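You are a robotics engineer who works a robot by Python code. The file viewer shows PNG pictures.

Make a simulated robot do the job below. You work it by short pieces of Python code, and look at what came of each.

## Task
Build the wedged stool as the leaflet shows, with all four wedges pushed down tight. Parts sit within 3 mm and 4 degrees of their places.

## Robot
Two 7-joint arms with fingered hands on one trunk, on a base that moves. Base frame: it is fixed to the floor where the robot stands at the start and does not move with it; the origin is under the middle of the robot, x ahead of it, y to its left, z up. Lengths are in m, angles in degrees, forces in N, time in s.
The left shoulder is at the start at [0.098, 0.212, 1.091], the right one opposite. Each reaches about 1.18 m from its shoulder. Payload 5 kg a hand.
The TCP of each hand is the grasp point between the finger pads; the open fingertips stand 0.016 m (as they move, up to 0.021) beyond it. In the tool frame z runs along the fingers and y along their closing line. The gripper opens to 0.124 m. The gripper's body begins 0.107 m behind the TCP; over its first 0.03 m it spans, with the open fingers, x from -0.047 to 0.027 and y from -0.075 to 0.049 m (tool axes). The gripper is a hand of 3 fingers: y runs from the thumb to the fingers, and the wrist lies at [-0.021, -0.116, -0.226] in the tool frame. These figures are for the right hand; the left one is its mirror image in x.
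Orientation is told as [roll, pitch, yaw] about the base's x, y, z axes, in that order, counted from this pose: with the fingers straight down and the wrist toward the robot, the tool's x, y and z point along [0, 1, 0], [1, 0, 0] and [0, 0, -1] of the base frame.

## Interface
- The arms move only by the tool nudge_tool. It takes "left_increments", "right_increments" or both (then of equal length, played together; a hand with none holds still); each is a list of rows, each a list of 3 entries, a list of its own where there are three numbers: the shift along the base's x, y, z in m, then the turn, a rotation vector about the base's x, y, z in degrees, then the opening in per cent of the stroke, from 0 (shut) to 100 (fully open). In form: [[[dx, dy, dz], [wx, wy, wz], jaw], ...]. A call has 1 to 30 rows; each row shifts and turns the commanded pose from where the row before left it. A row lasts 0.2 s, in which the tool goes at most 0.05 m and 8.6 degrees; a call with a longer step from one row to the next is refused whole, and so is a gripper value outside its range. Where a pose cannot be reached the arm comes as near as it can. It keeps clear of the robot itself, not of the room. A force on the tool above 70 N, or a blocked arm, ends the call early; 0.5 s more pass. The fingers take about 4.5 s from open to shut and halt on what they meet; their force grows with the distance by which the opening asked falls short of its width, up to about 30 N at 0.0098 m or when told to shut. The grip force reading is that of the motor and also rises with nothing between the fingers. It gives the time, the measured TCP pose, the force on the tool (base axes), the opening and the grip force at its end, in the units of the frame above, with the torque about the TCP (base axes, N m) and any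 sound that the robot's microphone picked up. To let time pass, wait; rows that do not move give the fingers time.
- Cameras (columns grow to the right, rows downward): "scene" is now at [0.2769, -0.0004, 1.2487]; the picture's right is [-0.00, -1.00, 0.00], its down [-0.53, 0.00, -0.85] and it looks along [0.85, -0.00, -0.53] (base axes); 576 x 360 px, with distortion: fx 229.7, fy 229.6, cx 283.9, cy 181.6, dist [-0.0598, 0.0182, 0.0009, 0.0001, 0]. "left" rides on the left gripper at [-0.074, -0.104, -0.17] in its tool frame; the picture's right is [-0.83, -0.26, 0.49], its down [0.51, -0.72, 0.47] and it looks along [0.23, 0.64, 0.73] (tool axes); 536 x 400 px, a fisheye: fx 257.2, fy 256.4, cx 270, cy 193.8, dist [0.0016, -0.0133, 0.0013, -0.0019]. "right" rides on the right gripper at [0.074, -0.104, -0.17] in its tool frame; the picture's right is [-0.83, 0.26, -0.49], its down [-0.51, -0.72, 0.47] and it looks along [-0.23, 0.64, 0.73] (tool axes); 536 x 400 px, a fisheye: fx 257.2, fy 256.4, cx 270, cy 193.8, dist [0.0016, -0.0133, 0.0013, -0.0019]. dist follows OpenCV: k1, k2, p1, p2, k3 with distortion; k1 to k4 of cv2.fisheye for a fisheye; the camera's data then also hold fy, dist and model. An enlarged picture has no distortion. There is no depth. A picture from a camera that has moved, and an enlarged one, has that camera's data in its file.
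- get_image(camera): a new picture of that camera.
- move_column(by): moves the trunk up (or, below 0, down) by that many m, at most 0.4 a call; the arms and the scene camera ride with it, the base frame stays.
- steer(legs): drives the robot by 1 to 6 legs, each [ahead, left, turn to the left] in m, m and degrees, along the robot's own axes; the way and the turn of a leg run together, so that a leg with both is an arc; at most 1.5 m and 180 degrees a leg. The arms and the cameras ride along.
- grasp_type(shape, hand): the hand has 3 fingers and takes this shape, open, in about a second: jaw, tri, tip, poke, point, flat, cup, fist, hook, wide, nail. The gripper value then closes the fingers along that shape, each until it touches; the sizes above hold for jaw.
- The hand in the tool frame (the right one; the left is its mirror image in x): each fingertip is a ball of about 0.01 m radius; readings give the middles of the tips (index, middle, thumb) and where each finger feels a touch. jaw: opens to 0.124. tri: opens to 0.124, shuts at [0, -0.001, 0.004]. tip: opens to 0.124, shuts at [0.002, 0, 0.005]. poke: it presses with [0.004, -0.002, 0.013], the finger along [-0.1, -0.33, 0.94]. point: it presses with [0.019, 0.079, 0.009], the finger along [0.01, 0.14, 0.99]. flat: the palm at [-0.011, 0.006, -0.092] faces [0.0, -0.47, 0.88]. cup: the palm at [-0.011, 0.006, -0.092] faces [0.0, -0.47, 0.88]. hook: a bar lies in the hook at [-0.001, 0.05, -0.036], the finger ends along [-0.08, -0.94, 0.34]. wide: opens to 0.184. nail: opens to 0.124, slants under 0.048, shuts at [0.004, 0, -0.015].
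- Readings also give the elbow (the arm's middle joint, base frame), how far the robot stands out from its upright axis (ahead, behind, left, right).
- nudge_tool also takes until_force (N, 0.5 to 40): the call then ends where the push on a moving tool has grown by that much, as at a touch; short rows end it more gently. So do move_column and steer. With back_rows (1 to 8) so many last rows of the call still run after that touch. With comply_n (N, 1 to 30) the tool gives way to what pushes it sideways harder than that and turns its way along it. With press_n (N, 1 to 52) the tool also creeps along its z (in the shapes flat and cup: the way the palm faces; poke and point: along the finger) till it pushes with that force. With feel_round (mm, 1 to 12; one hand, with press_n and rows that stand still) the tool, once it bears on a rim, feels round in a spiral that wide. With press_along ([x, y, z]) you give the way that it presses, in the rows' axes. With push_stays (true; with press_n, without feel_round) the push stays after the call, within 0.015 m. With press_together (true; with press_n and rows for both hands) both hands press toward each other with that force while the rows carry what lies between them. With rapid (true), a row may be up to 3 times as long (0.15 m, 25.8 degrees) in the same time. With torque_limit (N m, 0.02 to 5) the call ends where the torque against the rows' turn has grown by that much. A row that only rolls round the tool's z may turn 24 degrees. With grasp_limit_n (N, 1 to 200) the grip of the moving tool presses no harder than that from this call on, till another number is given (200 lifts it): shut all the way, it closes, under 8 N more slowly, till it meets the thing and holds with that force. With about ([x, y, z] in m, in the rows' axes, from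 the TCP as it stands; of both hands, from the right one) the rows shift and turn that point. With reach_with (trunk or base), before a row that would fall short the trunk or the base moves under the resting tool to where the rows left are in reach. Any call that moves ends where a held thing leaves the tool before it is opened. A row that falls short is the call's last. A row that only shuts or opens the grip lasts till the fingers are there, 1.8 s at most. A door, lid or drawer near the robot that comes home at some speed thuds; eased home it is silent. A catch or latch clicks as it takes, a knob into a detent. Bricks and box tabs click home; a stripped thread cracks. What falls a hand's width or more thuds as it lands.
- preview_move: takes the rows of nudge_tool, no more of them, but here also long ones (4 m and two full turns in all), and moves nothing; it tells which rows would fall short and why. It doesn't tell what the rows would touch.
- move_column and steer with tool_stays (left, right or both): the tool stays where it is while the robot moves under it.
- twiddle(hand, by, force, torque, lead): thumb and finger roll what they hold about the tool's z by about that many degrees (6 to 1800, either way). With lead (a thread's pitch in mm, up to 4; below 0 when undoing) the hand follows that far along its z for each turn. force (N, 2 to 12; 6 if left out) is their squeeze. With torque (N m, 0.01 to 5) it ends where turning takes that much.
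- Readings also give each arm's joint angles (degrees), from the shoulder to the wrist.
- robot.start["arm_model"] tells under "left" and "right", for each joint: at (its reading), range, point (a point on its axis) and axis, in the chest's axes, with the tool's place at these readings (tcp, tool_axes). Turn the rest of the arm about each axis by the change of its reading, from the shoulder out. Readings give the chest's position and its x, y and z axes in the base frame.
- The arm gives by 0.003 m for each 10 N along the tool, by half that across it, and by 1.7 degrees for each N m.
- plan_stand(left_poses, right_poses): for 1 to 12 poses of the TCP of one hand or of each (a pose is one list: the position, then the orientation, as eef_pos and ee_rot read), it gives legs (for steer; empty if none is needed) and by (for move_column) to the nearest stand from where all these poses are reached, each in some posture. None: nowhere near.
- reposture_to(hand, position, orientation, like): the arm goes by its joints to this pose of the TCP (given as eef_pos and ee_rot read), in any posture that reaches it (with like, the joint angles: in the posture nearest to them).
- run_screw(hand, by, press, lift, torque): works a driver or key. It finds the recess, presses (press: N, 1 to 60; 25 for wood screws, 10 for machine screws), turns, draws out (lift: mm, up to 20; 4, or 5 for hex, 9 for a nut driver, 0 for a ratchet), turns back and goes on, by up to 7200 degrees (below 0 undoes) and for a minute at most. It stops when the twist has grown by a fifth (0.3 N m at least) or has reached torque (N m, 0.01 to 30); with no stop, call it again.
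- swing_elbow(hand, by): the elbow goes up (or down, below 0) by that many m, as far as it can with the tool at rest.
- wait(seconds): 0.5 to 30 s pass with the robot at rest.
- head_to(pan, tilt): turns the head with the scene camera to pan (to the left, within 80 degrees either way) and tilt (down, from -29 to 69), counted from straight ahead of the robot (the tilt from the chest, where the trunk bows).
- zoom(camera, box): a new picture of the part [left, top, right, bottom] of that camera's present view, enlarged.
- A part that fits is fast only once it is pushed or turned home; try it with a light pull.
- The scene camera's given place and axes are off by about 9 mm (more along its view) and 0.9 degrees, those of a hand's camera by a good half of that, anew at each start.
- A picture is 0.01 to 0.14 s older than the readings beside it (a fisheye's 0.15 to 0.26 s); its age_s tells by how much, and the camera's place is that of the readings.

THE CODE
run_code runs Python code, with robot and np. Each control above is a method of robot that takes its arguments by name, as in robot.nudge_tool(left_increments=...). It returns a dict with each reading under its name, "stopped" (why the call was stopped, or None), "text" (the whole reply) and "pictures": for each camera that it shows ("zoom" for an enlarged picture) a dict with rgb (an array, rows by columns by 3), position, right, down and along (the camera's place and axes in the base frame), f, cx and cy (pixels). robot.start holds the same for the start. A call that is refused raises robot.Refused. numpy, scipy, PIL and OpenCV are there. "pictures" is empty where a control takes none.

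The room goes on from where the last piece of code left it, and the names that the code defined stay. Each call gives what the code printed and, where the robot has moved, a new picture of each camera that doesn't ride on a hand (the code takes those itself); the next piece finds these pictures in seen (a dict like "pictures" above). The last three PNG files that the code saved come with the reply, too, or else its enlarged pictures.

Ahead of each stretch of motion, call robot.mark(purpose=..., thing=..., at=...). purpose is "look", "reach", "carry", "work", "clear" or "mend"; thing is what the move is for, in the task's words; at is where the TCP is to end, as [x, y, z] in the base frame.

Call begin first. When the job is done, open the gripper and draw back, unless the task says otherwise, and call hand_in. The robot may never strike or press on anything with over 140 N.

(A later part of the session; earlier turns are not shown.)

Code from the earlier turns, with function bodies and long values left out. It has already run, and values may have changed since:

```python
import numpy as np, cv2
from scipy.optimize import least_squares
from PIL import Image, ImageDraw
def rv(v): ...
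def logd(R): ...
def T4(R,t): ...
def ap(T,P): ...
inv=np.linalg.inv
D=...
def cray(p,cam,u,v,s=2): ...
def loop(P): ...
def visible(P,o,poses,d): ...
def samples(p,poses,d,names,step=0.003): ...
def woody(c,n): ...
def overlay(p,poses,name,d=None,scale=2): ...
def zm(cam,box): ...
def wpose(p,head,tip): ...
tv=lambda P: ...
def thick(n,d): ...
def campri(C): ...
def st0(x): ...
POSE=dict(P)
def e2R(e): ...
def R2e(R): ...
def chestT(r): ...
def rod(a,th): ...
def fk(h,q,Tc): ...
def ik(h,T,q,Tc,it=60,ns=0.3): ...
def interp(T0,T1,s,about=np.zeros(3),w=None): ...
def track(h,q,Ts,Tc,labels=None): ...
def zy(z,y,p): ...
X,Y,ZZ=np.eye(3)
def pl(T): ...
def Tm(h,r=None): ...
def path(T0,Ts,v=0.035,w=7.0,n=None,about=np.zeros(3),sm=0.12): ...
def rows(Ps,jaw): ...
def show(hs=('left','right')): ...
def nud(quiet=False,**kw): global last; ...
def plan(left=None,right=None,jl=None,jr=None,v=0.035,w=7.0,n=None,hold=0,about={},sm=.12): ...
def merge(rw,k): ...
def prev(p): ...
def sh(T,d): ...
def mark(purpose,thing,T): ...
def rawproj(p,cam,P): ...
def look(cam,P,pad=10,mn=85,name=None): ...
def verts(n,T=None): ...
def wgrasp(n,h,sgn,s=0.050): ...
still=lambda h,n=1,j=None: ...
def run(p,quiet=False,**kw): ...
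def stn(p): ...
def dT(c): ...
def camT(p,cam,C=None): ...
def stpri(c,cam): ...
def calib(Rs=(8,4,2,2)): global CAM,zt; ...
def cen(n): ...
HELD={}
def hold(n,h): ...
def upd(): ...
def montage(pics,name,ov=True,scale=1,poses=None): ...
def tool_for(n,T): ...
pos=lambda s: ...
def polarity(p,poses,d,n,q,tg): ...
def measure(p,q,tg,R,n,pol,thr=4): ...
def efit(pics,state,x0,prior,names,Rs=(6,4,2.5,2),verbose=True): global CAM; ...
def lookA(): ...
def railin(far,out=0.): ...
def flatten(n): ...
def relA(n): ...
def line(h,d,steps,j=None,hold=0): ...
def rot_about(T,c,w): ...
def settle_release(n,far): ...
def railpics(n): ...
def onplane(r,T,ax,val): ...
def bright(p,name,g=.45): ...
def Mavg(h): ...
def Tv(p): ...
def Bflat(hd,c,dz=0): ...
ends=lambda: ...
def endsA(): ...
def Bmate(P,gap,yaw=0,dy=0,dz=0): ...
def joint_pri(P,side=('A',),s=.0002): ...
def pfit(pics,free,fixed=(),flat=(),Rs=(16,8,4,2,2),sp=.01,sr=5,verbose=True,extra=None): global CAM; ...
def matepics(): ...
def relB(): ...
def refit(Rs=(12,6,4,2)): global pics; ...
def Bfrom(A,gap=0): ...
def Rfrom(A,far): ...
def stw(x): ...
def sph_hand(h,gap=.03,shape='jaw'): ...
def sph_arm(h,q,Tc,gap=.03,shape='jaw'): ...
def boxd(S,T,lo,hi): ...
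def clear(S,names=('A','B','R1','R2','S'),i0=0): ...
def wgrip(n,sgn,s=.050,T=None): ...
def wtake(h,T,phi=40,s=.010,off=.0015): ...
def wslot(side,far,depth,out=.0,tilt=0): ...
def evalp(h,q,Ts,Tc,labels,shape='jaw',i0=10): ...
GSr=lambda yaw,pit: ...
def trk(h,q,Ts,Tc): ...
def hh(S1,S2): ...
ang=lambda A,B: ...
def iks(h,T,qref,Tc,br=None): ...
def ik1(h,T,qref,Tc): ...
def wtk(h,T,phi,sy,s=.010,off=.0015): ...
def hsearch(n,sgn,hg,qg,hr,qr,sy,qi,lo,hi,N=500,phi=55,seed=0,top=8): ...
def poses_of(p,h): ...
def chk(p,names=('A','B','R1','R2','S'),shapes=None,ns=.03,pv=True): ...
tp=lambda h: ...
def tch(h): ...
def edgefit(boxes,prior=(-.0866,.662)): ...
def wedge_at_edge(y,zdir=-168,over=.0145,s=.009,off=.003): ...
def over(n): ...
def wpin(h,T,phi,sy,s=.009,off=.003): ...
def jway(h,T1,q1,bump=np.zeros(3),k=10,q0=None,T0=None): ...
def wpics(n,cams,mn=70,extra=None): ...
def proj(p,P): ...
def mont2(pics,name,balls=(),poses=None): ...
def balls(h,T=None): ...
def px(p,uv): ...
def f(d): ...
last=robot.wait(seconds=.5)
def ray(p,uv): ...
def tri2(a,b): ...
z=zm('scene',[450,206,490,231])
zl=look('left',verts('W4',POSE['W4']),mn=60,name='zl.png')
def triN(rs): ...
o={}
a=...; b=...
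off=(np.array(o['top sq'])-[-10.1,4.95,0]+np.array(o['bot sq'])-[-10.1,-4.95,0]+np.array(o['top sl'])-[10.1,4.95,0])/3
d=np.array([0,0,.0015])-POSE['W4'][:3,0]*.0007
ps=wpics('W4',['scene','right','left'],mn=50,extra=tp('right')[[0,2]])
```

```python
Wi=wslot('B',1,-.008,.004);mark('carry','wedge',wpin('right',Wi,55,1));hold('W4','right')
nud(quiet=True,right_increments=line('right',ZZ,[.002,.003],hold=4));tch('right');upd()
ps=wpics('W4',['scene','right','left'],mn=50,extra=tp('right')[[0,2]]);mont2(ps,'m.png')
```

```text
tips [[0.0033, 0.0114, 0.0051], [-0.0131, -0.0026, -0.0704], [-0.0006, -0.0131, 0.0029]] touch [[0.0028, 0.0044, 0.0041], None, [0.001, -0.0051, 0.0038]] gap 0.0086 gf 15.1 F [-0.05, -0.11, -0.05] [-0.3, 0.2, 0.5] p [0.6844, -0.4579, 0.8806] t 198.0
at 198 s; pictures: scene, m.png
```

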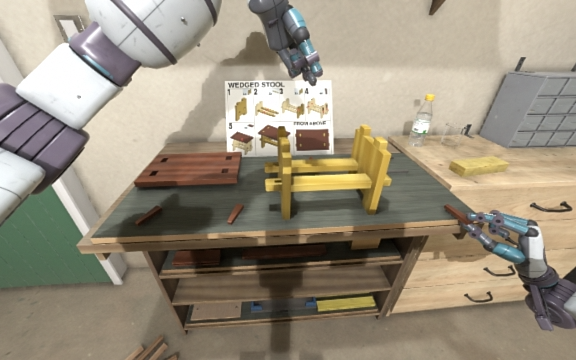

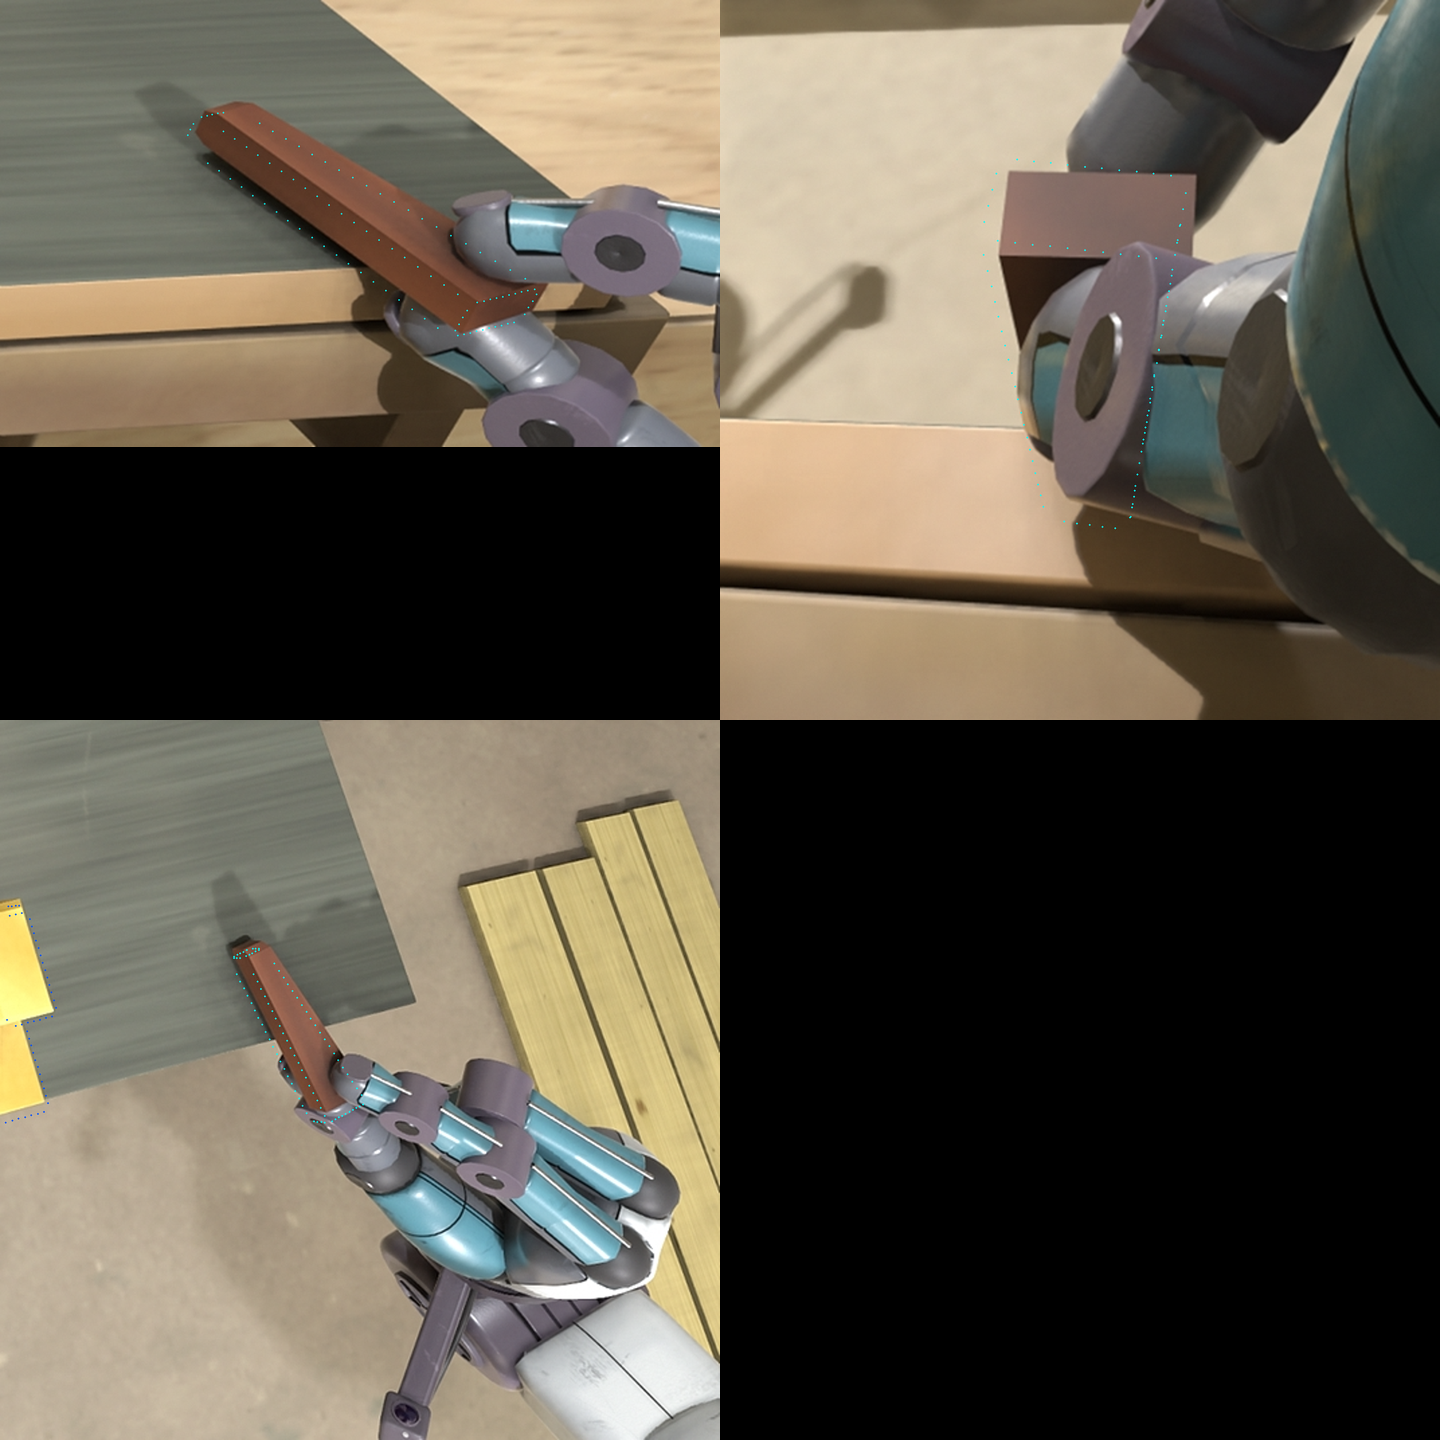

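```python
s=ps[1]['rgb'].shape[1]*2/720
ps[1]['mask']=[np.array([[0,415],[720,415],[720,720],[0,720]])*s,np.array([[295,420],[295,330],[380,255],[410,235],[720,230],[720,440]])*s]
pfit([ps[0],ps[2]],['W4'],Rs=(10,6,3,2),sp=.003,sr=5);pfit(ps,['W4'],Rs=(14,8,4,2),sp=.003,sr=5);mont2(ps,'m.png')
hold('W4','right');print(HELD['W4'][1].round(3));print('tips in wedge',ap(inv(POSE['W4']),[b[0] for b in balls('right',Tv(ps[1]))]).round(4))
Wi=wslot('B',1,-.012,.008);Ti=tool_for('W4',Wi);Tc=chestT(last);q0=np.array(last['right_joint angles'])
Tl=sh(Tm('right'),[0,0,.05]);ql=ik('right',Tl,q0,Tc,20,0)[0]
for o in iks('right',Ti,np.array([104,60,-60,95,82,-68,39.]),Tc):
    print('--',o[0].round())
    p=plan(right=[Tl]+jway('right',Ti,o[0],[0,-.04,.03],q0=ql,T0=Tl),hold=4,w=7);chk(p)
print('slerp');p=plan(right=[Tl,sh(interp(Tl,Ti,.6),[0,-.03,.03]),Ti],hold=4);chk(p)
```

```text
fit: s/W4 63/74 0.26 l/W4 59/70 0.15
W4 moved mm [ 2.7 -3.2  0.5] deg [-4.83 -3.42  0.93] sd [0.4 0.5 0.5] [0.35 0.19 0.19]
  st left [ 0.3  0.2 -0.2] [-0.05  0.11  0.01]
  st scene [-0.1  0.   0.1] [-0.   -0.03  0.01]
fit: s/W4 64/74 0.28 l/W4 59/70 0.15
W4 moved mm [ 0.1 -0.1 -0.1] deg [-0.03 -0.01 -0.01] sd [0.4 0.5 0.5] [0.35 0.18 0.19]
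  st left [ 0.3  0.1 -0.2] [-0.04  0.11  0.  ]
  st right [0. 0. 0.] [-0.  0. -0.]
  st scene [-0.1  0.   0.1] [-0.   -0.03  0.01]
[[-0.815  0.182  0.551  0.005]
 [ 0.203  0.979 -0.023 -0.002]
 [-0.543  0.093 -0.834 -0.003]
 [ 0.     0.     0.     1.   ]]
tips in wedge [[-0.0007  0.0148 -0.0108]
 [-0.0013 -0.0101 -0.0105]]
-- [112.  56. -56.  98.  79. -67.  56.]
right clear (0.005, 'B', 10, 17) err 0.000 margin 31 q [124.  59. -72.  98.  85. -59.  57.] gap 0.000
hands (0.171, 10, 17, 17) rows 22
22 rows; preview: every row is in reach
right fingertips at the last pose, as now bent (base frame): [[0.866, -0.234, 1.033], [0.847, -0.289, 1.088], [0.841, -0.236, 1.033]]
-- [ 140.   60.  -94.   98.  -88.   50. -122.]
right clear (0.005, 'B', 10, 46) err 0.000 margin 31 q [ 129.   60.  -79.   98.  -93.   56. -123.] gap 0.000
hands (0.171, 10, 17, 46) rows 51
51 rows; preview: every row is in reach
right fingertips at the last pose, as now bent (base frame): [[0.866, -0.234, 1.034], [0.847, -0.289, 1.088], [0.841, -0.236, 1.034]]
slerp
right clear (-0.03, 'B', 13, 13) err 0.289 margin 0 q [ 170.   36. -147.  101.   -1.   15.  172.] gap 0.000
hands (0.068, 10, 17, 16) rows 21
21 rows; preview: right hand would fall short: row 11, 12, 13, 14, 15, 16 (row 11: joint 1 at its end (1 is at the shoulder); short by 0.007 m and 2.0 degrees; another posture of the arm reaches the last pose; with reach_with the robot looks for a place from which the rows are in reach)
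right fingertips at the last pose, as now bent (base frame): [[0.865, -0.234, 1.033], [0.847, -0.289, 1.087], [0.841, -0.236, 1.033]]
at 198 s; pictures: scene, m.png
```

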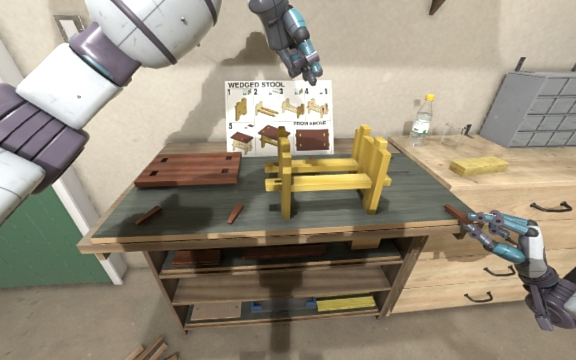

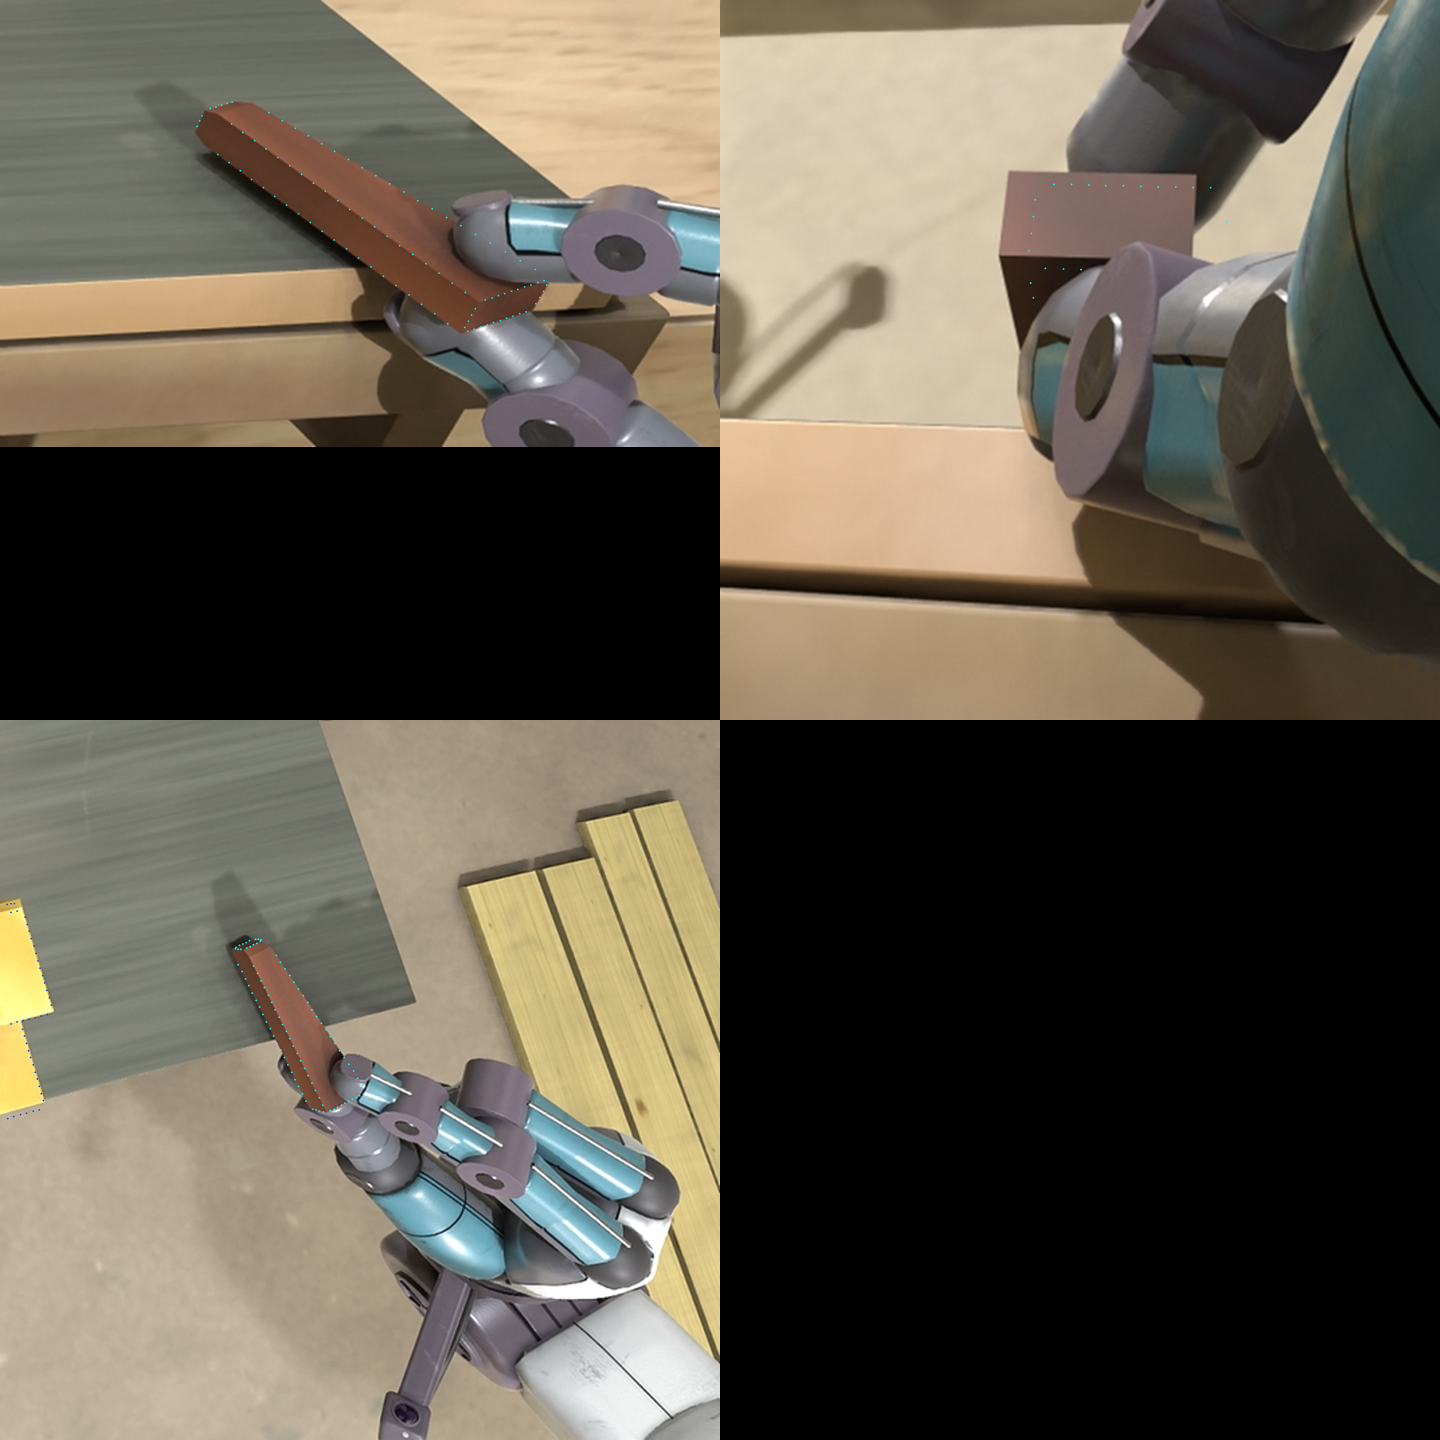

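```python
def seat_in_pinch(n,h,at=(.003,-.0003,-.010)):
    t=np.array(last[h+'_fingertips']);m=(t[0]+t[2])/2;T=HELD[n][1].copy();T[:3,3]=m-T[:3,:3]@at;HELD[n]=(h,T)
seat_in_pinch('W4','right');HW_R=HELD['W4'][1].copy()
Wi=wslot('B',1,-.012,.010);Ti=tool_for('W4',Wi);qi=ik('right',Ti,[112,56,-56,98,79,-67,56],Tc,30,0)[0];mark('carry','wedge',tool_for('W4',wslot('B',1,.035,.001)))
p=plan(right=[Tl]+jway('right',Ti,qi,[0,-.04,.03],q0=ql,T0=Tl),hold=4,w=7)
nud(right_increments=p['right_increments'][:7])
p=plan(right=jway('right',Ti,qi,[0,-.025,.015],k=8),hold=4,w=7)
if 'every row' in chk(p): run(p);tch('right')
upd();ps=wpics('W4',['scene','right','left'],mn=60,extra=ap(wslot('B',1,.03),[[.03,0,-.07]]));mont2(ps,'m.png')
```

```text
right p [0.7362, -0.4242, 0.9886] e [48.6, -61.3, -7.4] F [-0.2, -0.8, 0.1] M [0.02, 0.0, 0.02] gap 0.0086 gf 14.9 q [104.0, 90.0, -86.0, 108.0, 64.0, 35.0, 42.0] elb [0.13, -0.6917, 1.0826]
t 199.9 stopped: None | right_touch: [[0.0024, 0.0051, 0.004], -, [0.0012, -0.0047, 0.004]] | right joints allow a turn about the tool's z of: [30.0, -290.0]
right clear (0.011, 'B', 10, 11) err 0.000 margin 31 q [123.  59. -72.  98.  85. -59.  57.] gap 0.000
hands (0.176, 10, 17, 11) rows 16
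16 rows; preview: every row is in reach
right fingertips at the last pose, as now bent (base frame): [[0.864, -0.241, 1.03], [0.846, -0.295, 1.084], [0.84, -0.243, 1.03]]
right p [0.8535, -0.2471, 1.0332] e [32.9, 1.2, -5.9] F [0.2, 0.8, 0.4] M [-0.02, 0.0, -0.01] gap 0.0086 gf 14.9 q [126.0, 60.0, -75.0, 97.0, 86.0, -58.0, 56.0] elb [0.3674, -0.6107, 1.1016]
t 203.1 stopped: None | left_mean force: [0.26, 0.24, 0.37] | right_mean force: [0.01, 0.1, -0.23] | right_touch: [[0.0019, 0.0049, 0.0039], -, [0.0019, -0.0049, 0.0039]] | right joints allow a turn about the tool's z of: [160.0, -140.0]
 tips [[0.0033, 0.0114, 0.0051], [-0.0131, -0.0026, -0.0704], [-0.0006, -0.0131, 0.0029]] touch [[0.0019, 0.0049, 0.0039], None, [0.0019, -0.0049, 0.0039]] gap 0.0086 gf 14.9 F [0.01, 0.1, -0.23] [0.2, 0.8, 0.4] p [0.8535, -0.2471, 1.0332] t 203.1
at 203 s; pictures: scene, m.png
```

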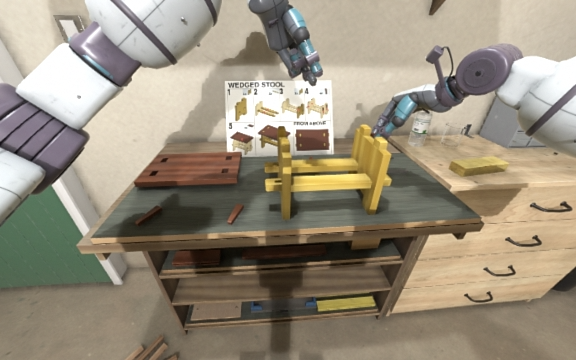

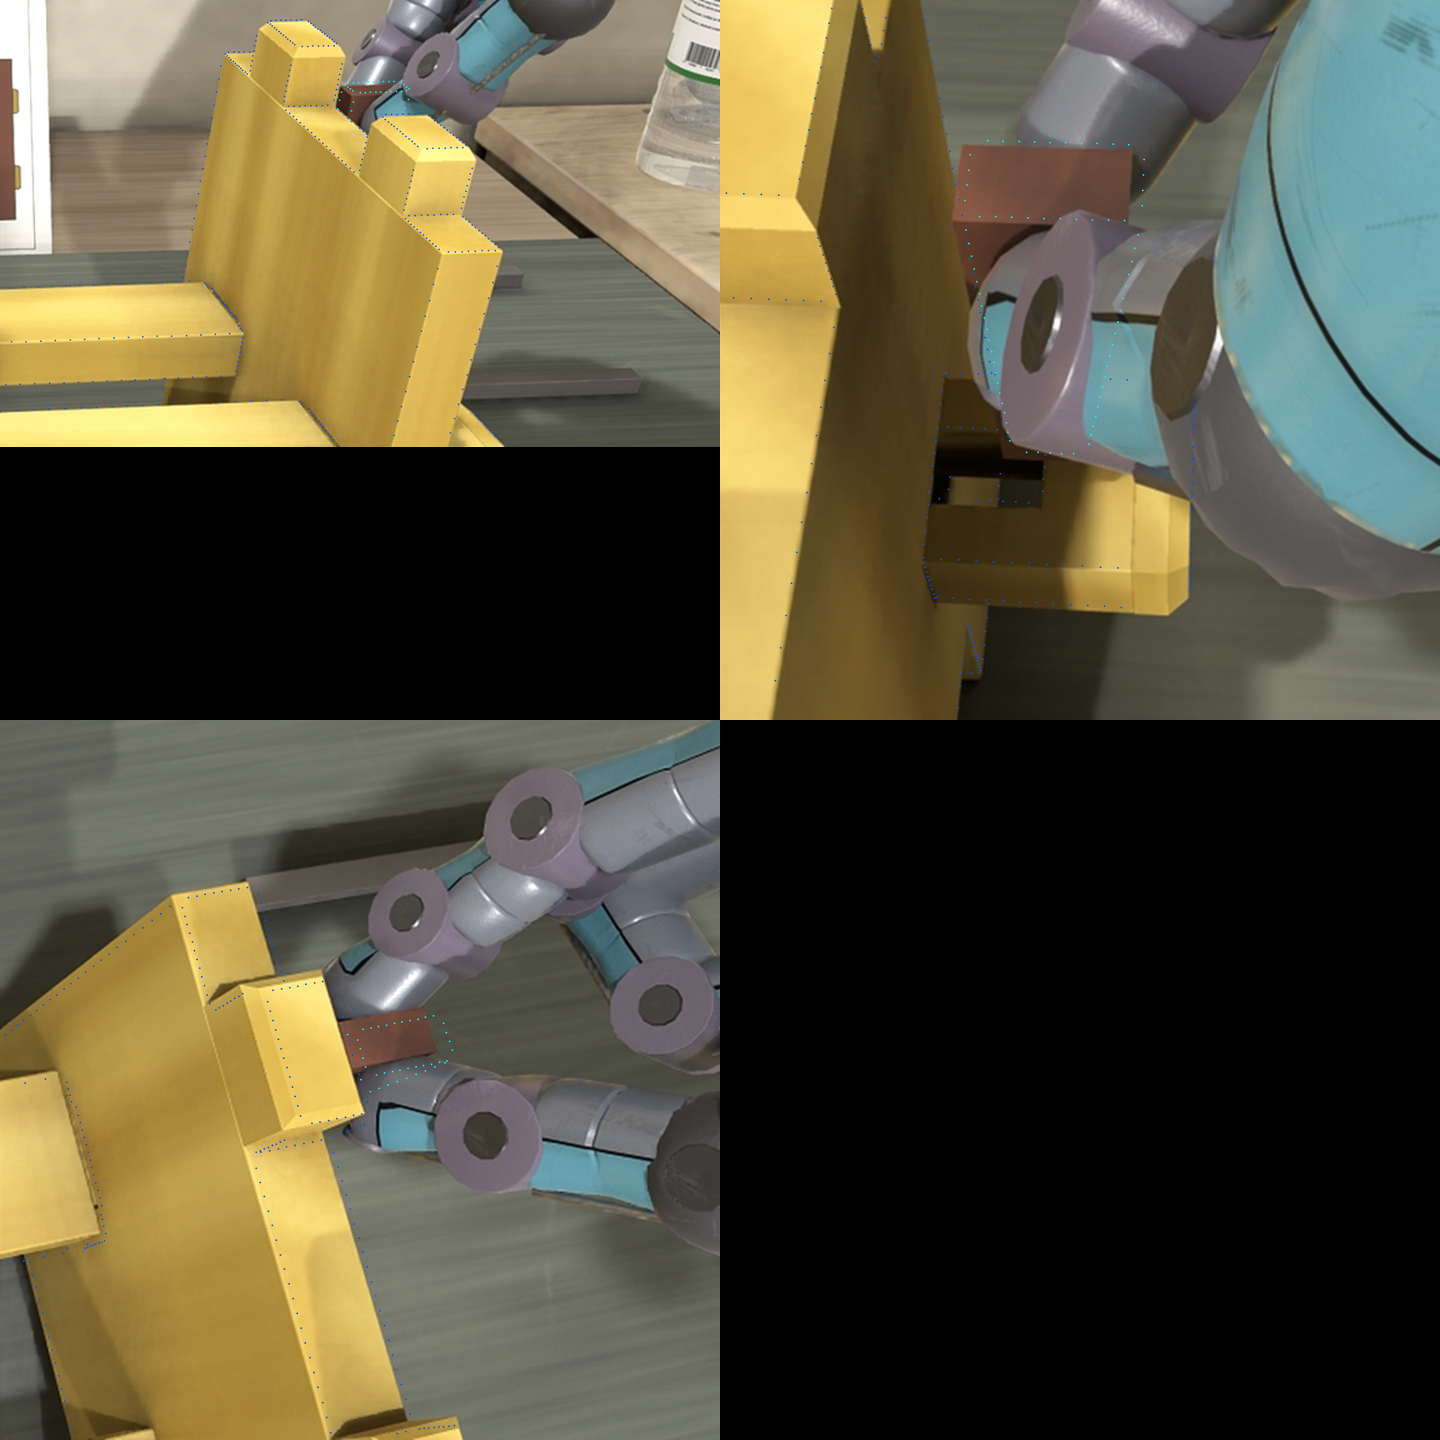

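```python
poly=[[265,255],[290,232],[335,220],[360,205],[425,222],[720,100],[720,600],[600,605],[470,505],[410,478],[290,450],[278,415],[245,360],[246,300]]
MASK3=np.array([ap(inv(Tv(ps[1])),(lambda r:r[0]+r[1]*.2)(ray(ps[1],uv))) for uv in poly])
def addmask(p):
    if p is not None and p['cam']!='scene':
        M=MASK3*[1 if p['cam']=='right' else -1,1,1];p['mask']=p.get('mask',[])+[(proj(p,p['cam'],ap(Tv(p),M))+.5)*2-.5]
    return p
def ptfit(n,obs,sp=.004,sr=1.):
    P0=POSE[n].copy();c=ap(P0,[0,0,-.01])
    mk=lambda x:T4(rv(x[3:]),c-rv(x[3:])@c+x[:3])@P0
    def f(x): return np.r_[np.concatenate([proj(p,p['cam'],ap(mk(x),np.array([l],float)))[0]-px(p,uv) for p,l,uv in obs])/1.2,x[:3]/sp,x[3:]/np.radians(sr)]
    s=least_squares(f,np.zeros(6),x_scale='jac');POSE[n]=mk(s.x);print('ptfit',(s.x[:3]*1000).round(1),np.degrees(s.x[3:]).round(2),s.fun[:-6].round(1))
def wrel(n,side,far):
    R=inv(wslot(side,far,0))@POSE[n];t=ap(R,[-D['w1']/2,0,-D['wl']])-[-D['w1']/2,0,-D['wl']];hd=ap(R,[-D['w1']/2,0,0])-[-D['w1']/2,0,-D['wl']]
    print(n,'tip (out,across,up) mm',(t*1000).round(1),'head',(hd*1000).round(1),'rot',logd(R[:3,:3]).round(1));return R
addmask(ps[1]);pfit(ps,[],fixed=['B','R1'],Rs=(8,4,2))
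HC=lambda sx,sy:[sx*.0101,sy*.00495,0]
ptfit('W4',[(ps[1],HC(-1,1),[243,145]),(ps[1],HC(1,1),[412,150]),(ps[1],HC(-1,-1),[233,222]),(ps[1],[-.0101,-.00355,-.0705],[282,457]),(ps[2],HC(1,1),[422,287]),(ps[2],HC(1,-1),[437,333]),(ps[0],HC(-1,-1),[351,94])])
wrel('W4','B',1);mont2(ps,'m.png');print('tips in wedge',ap(inv(POSE['W4']),[b[0] for b in balls('right',Tv(ps[1]))]).round(4))
```

```text
fit: s/B 190/197 0.43 s/R1 43/43 0.50 r/B 68/87 0.46 r/R1 34/45 0.88 l/B 140/145 0.45 l/R1 15/16 0.63
  st left [ 0.7  0.6 -0.8] [-0.09  0.08  0.07]
  st right [-0.4 -0.4 -0.3] [ 0.06  0.09 -0.03]
  st scene [-0.  -0.1  0. ] [ 0.02 -0.01 -0.  ]
ptfit [ 0.3  1.5 -1. ] [0.34 0.33 0.31] [-0.9  0.5  0.7  0.1 -0.1 -0.7 -0.  -0.1  0.7  0.4  0.2 -0.6 -0.4  1.2]
W4 tip (out,across,up) mm [11.4  1.  11. ] head [11.2  1.3 81.5] rot [-0.3 -0.1  0.4]
tips in wedge [[ 0.0029  0.0122 -0.0091]
 [ 0.0022 -0.0127 -0.009 ]]
at 203 s; pictures: m.png
```

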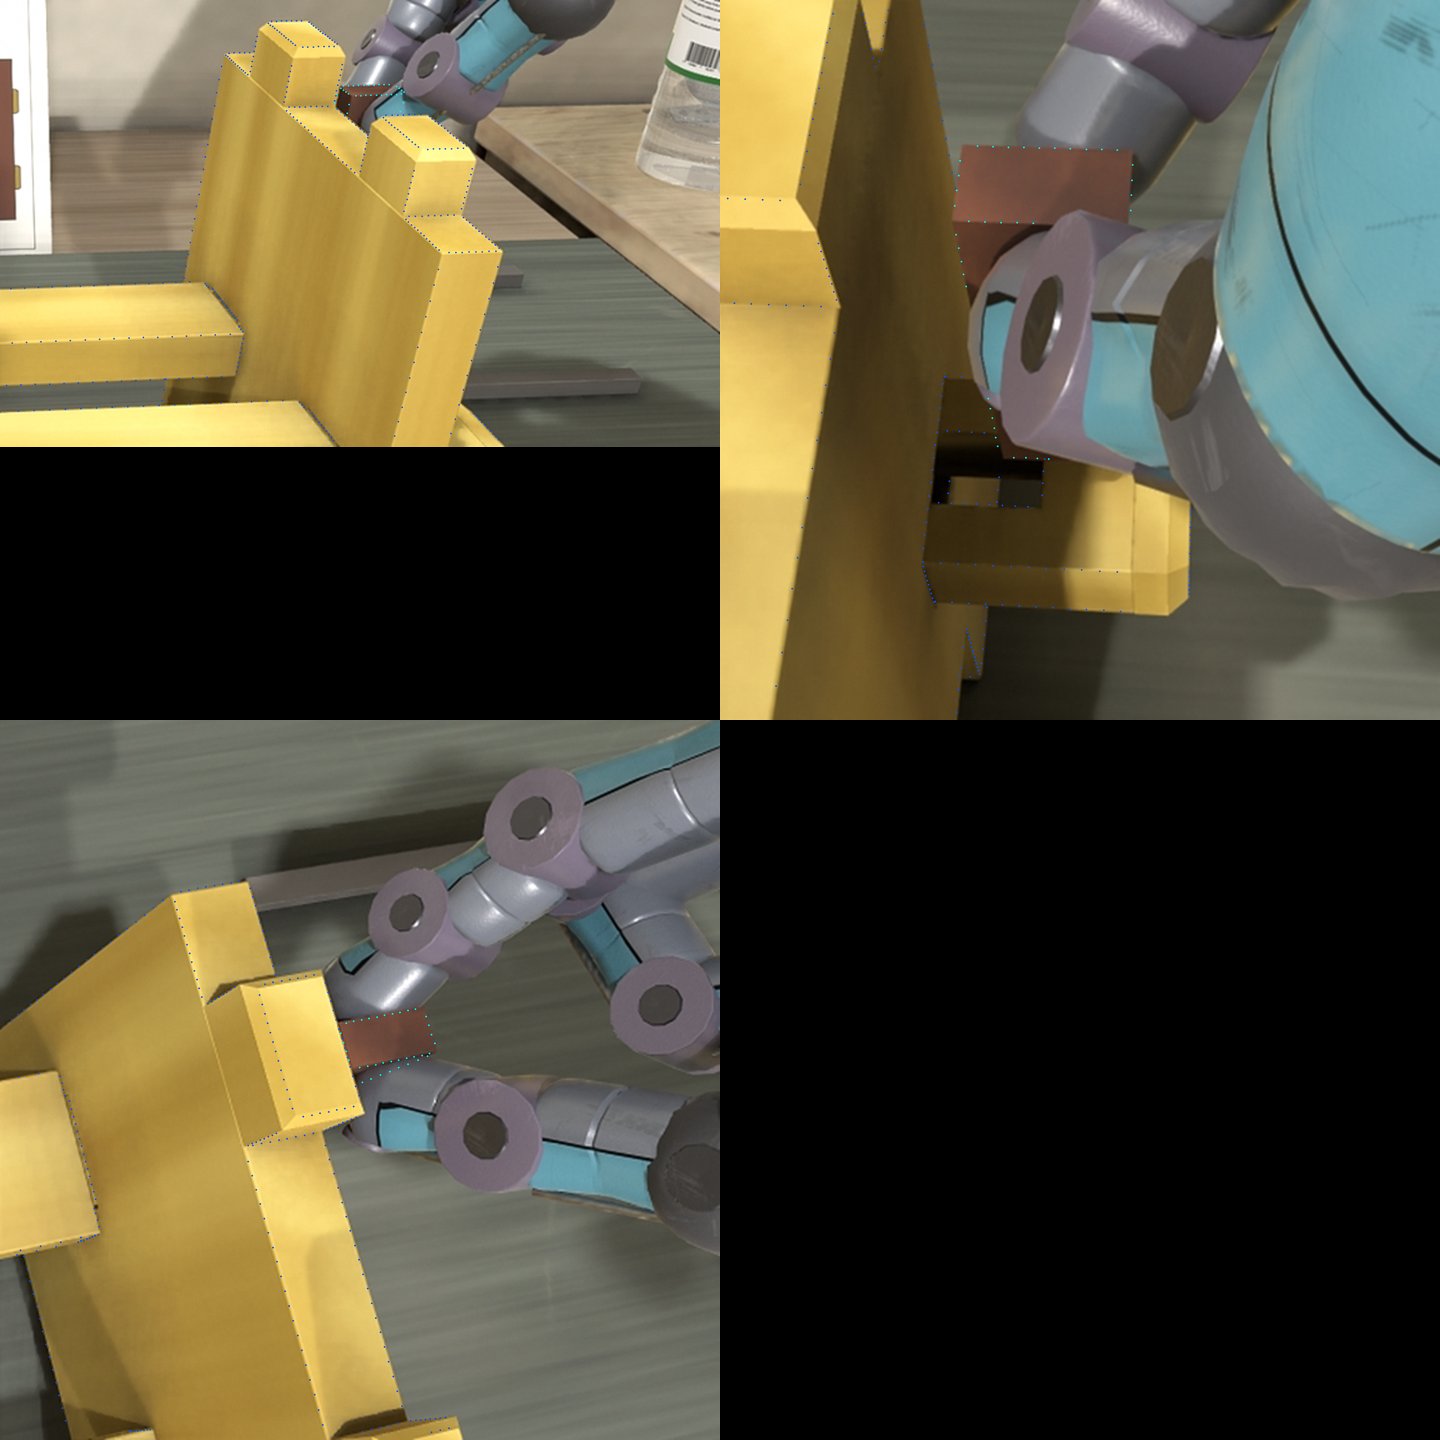

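```python
hold('W4','right');HWV_R=inv(Tv(ps[1]))@POSE['W4']
def keepR(h,T): return T4(Tm(h)[:3,:3],T[:3,3])
def tipto(n,h,side,far,depth,out):
    l=[-D['w1']/2,0,-D['wl']];return sh(Tm(h),ap(wslot(side,far,depth,out),l)-ap(POSE[n],l))
W=[tipto('W4','right','B',1,dp,o) for dp,o in((-.005,.0032),(.004,.003),(.034,.001))]
mark('carry','wedge',W[-1]);run(plan(right=W,v=.005,hold=3,sm=.06),until_force=2.5);tch('right');upd()
ps=wpics('W4',['right','left'],mn=60,extra=ap(wslot('B',1,.03),[[.03,0,-.07]]));mont2(ps,'m.png')
```

```text
right p [0.8508, -0.2362, 0.9872] e [32.9, 1.2, -5.9] F [-0.6, 0.3, -0.4] M [0.01, -0.01, -0.03] gap 0.0086 gf 14.5 q [123.0, 60.0, -77.0, 100.0, 82.0, -54.0, 58.0] elb [0.3634, -0.6087, 1.0857]
t 206.5 stopped: None | left_mean force: [-0.13, 0.28, 0.09] | right_mean force: [0.02, 0.06, -0.06] | right_touch: [[0.0024, 0.0044, 0.0037], -, [0.0018, -0.0045, 0.0041]] | right joints allow a turn about the tool's z of: [150.0, -190.0]
 tips [[0.0033, 0.0114, 0.0051], [-0.0131, -0.0026, -0.0704], [-0.0006, -0.0131, 0.0029]] touch [[0.0024, 0.0044, 0.0037], None, [0.0018, -0.0045, 0.0041]] gap 0.0086 gf 14.5 F [0.02, 0.06, -0.06] [-0.6, 0.3, -0.4] p [0.8508, -0.2362, 0.9872] t 206.5
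at 207 s; pictures: scene, m.png
```

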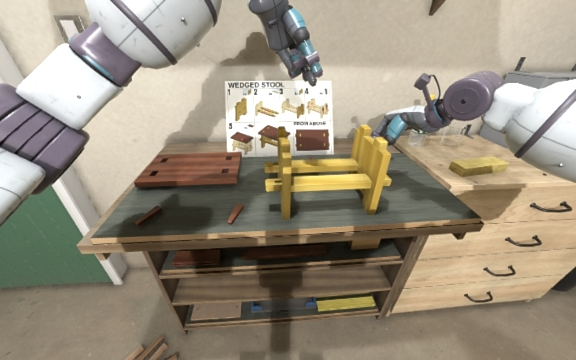

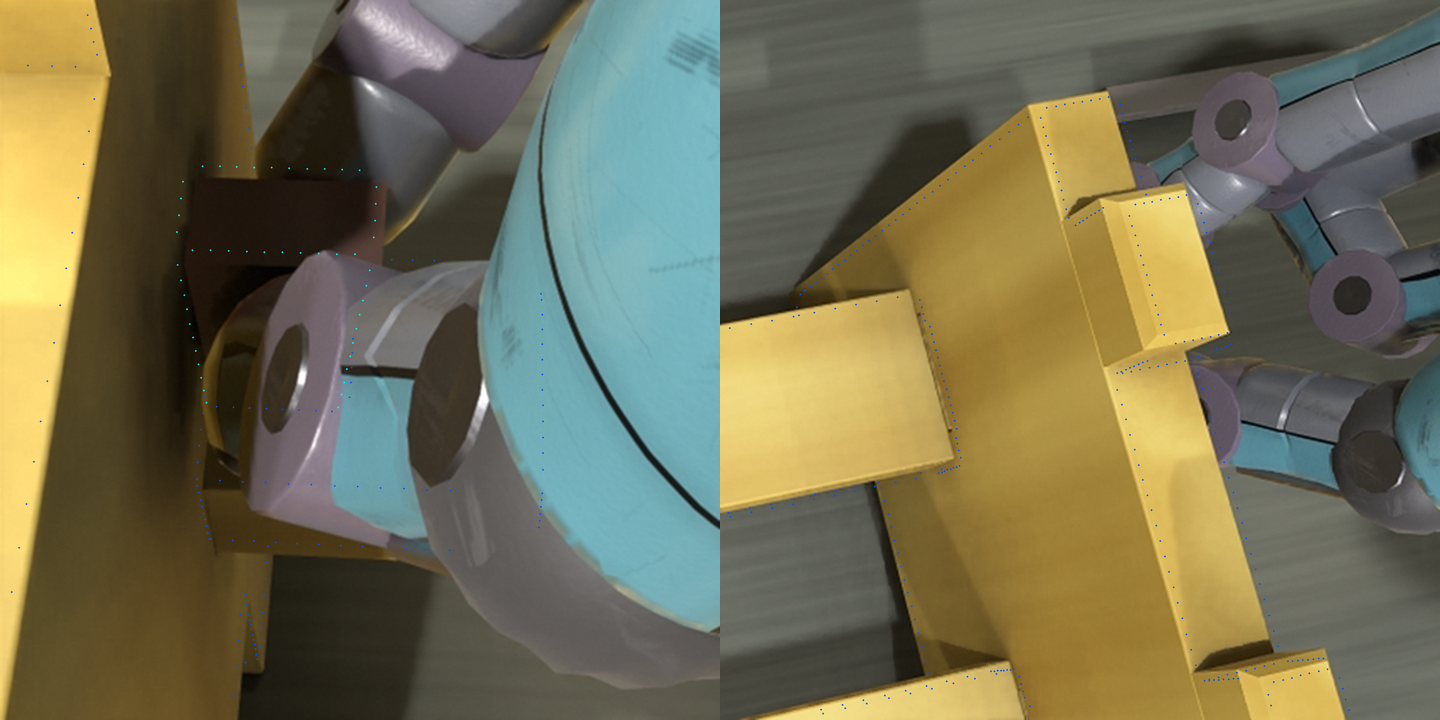

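```python
mark('work','wedge',sh(Tm('right'),[0,0,.012]));HELD.pop('W4')
nud(quiet=True,right_increments=still('right',1,13)+line('right',ZZ+POSE['B'][:3,0]*.05,[.007,.007],13,hold=3));tch('right');show(['right'])
POSE['W4']=wslot('B',1,.047)
ps=wpics('W4',['right'],mn=60,extra=ap(wslot('B',1,.03),[[.03,0,-.07]]));addmask(ps[0]);pfit(ps,[],fixed=['B','R1'],Rs=(12,6,3,2));mont2(ps,'m.png');bright(ps[0],'b.png')
```

```text
tips [[0.0015, 0.0171, 0.0062], [-0.0131, -0.0044, -0.0571], [-0.0001, -0.0186, 0.0039]] touch None gap 0.0126 gf 0.0 F [-0.3, 0.06, -0.1] [-0.1, 1.0, 1.1] p [0.8506, -0.2377, 1.0005] t 208.6
right p [0.8506, -0.2377, 1.0005] e [32.9, 1.2, -5.9] F [-0.1, 1.0, 1.1] M [0.03, -0.05, 0.03] gap 0.0126 gf 0.0 q [123.0, 60.0, -76.0, 99.0, 83.0, -55.0, 58.0] elb [0.3671, -0.6058, 1.0905]
t 208.6 stopped: None | left_mean force: [0.22, 0.34, -0.08] | right_mean force: [-0.3, 0.06, -0.1] | right joints allow a turn about the tool's z of: [150.0, -190.0]
fit: r/B 19/57 0.52
  st right [-0.2 -0.1  0.1] [ 0.01 -0.04 -0.03]
at 209 s; pictures: scene, m.png, b.png
```

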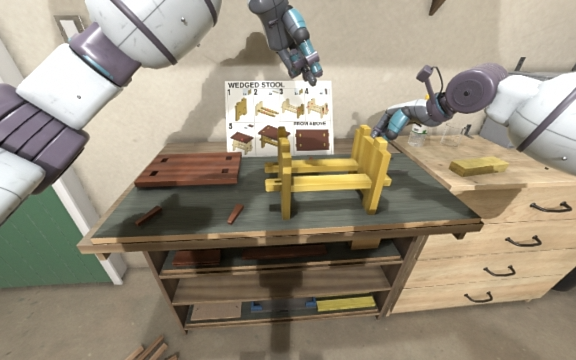

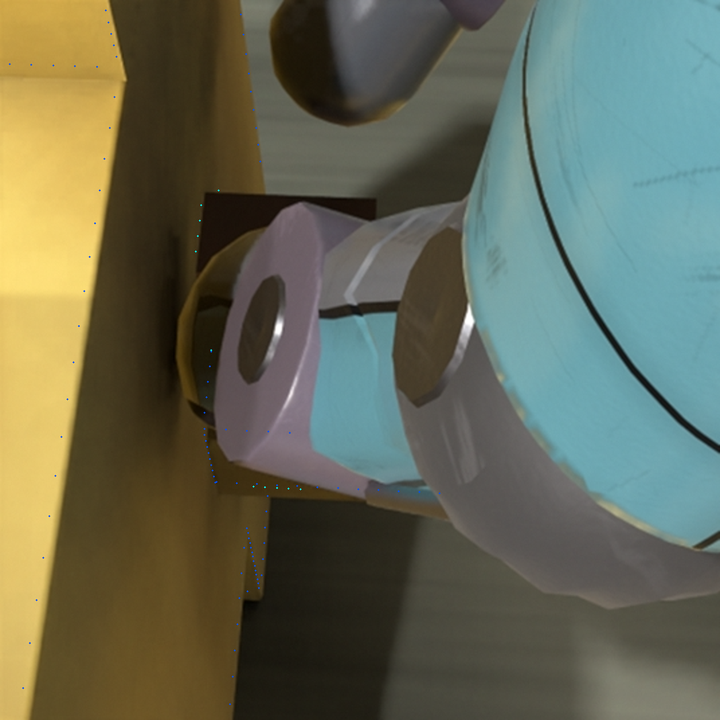

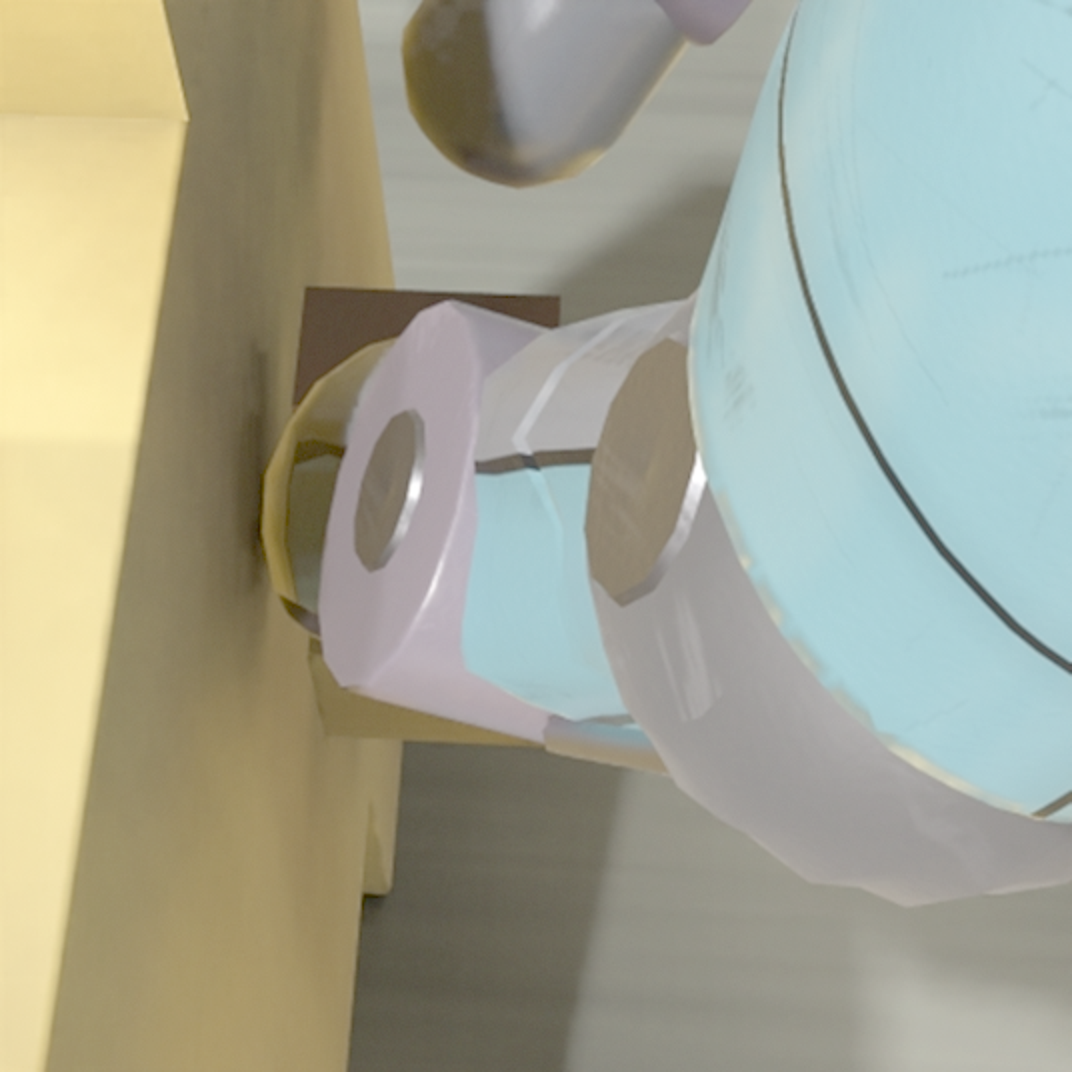

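```python
mark('work','wedge',sh(Tm('right'),[0,0,-.01]))
nud(quiet=True,right_increments=still('right',1,0));tch('right')
def fr(h,side): return (POSE[side][:3,:3].T@np.array(last.get(h+'_mean force',last[h+'_contact_force']))).round(1),(ap(inv(POSE[side]),Tm(h)[:3,3])*1000).round(1)
out=POSE['B'][:3,0]
nud(quiet=True,right_increments=line('right',-ZZ-out*.15,[.002]*5,hold=2),until_force=6);tch('right');print(fr('right','B'))
```

```text
tips [[0.0043, 0.0068, 0.0062], [-0.0131, -0.0042, -0.0576], [0.0, -0.0096, 0.0041]] touch None gap 0.0 gf 2.7 F [-0.13, -0.12, -0.14] [0.5, 0.2, -0.9] p [0.8506, -0.2377, 1.0005] t 209.7
 tips [[0.0038, 0.0066, 0.0054], [-0.0124, -0.0049, -0.0641], [-0.0002, -0.0094, 0.0051]] touch None gap 0.0 gf 5.3 F [-1.18, -0.42, 5.1] [-1.6, -0.3, 5.5] p [0.8502, -0.2348, 0.9931] t 211.8
(array([ 0.3, -1.2,  5.1]), array([ 25.3,  43.9, 122.8]))
at 212 s; pictures: scene
```

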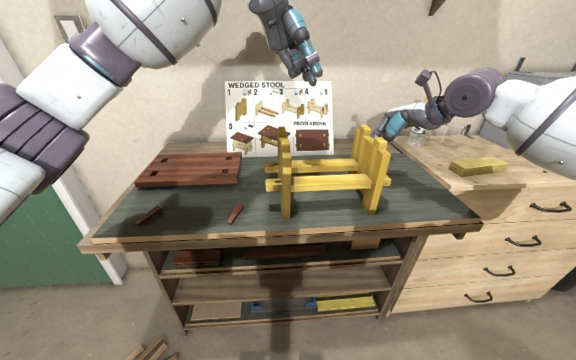

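```python
def snd(): return [l for l in last['text'].split('\n') if any(k in l.lower() for k in('sound','click','thud','crack','heard'))]
for i in range(2):
    nud(quiet=True,right_increments=line('right',-ZZ-out*.27,[.0018]*2,hold=2));print(fr('right','B'),snd());tch('right')
ps=wpics('W4',['right','scene'],mn=130,extra=ap(wslot('B',1,.03),[[.03,0,-.07]]));mont2(ps,'m.png')
```

```text
(array([ 1.2, -0.9,  9.5]), array([ 25.8,  41.9, 123.3])) []
 tips [[0.0044, 0.0063, 0.0058], [-0.0133, -0.0042, -0.0633], [0.0, -0.008, 0.0041]] touch None gap 0.0 gf 5.2 F [-0.74, -1.29, 9.47] [-0.5, -1.7, 10.7] p [0.8483, -0.2355, 0.9936] t 212.7
(array([2. , 0.6, 6.7]), array([ 23.6,  44. , 116.8])) []
 tips [[0.0038, 0.0072, 0.0066], [-0.0133, -0.0042, -0.0633], [-0.0006, -0.0078, 0.0035]] touch None gap 0.0 gf 4.8 F [0.78, -1.93, 6.7] [0.3, -1.4, 7.6] p [0.8501, -0.2331, 0.9871] t 213.6
at 214 s; pictures: scene, m.png
```

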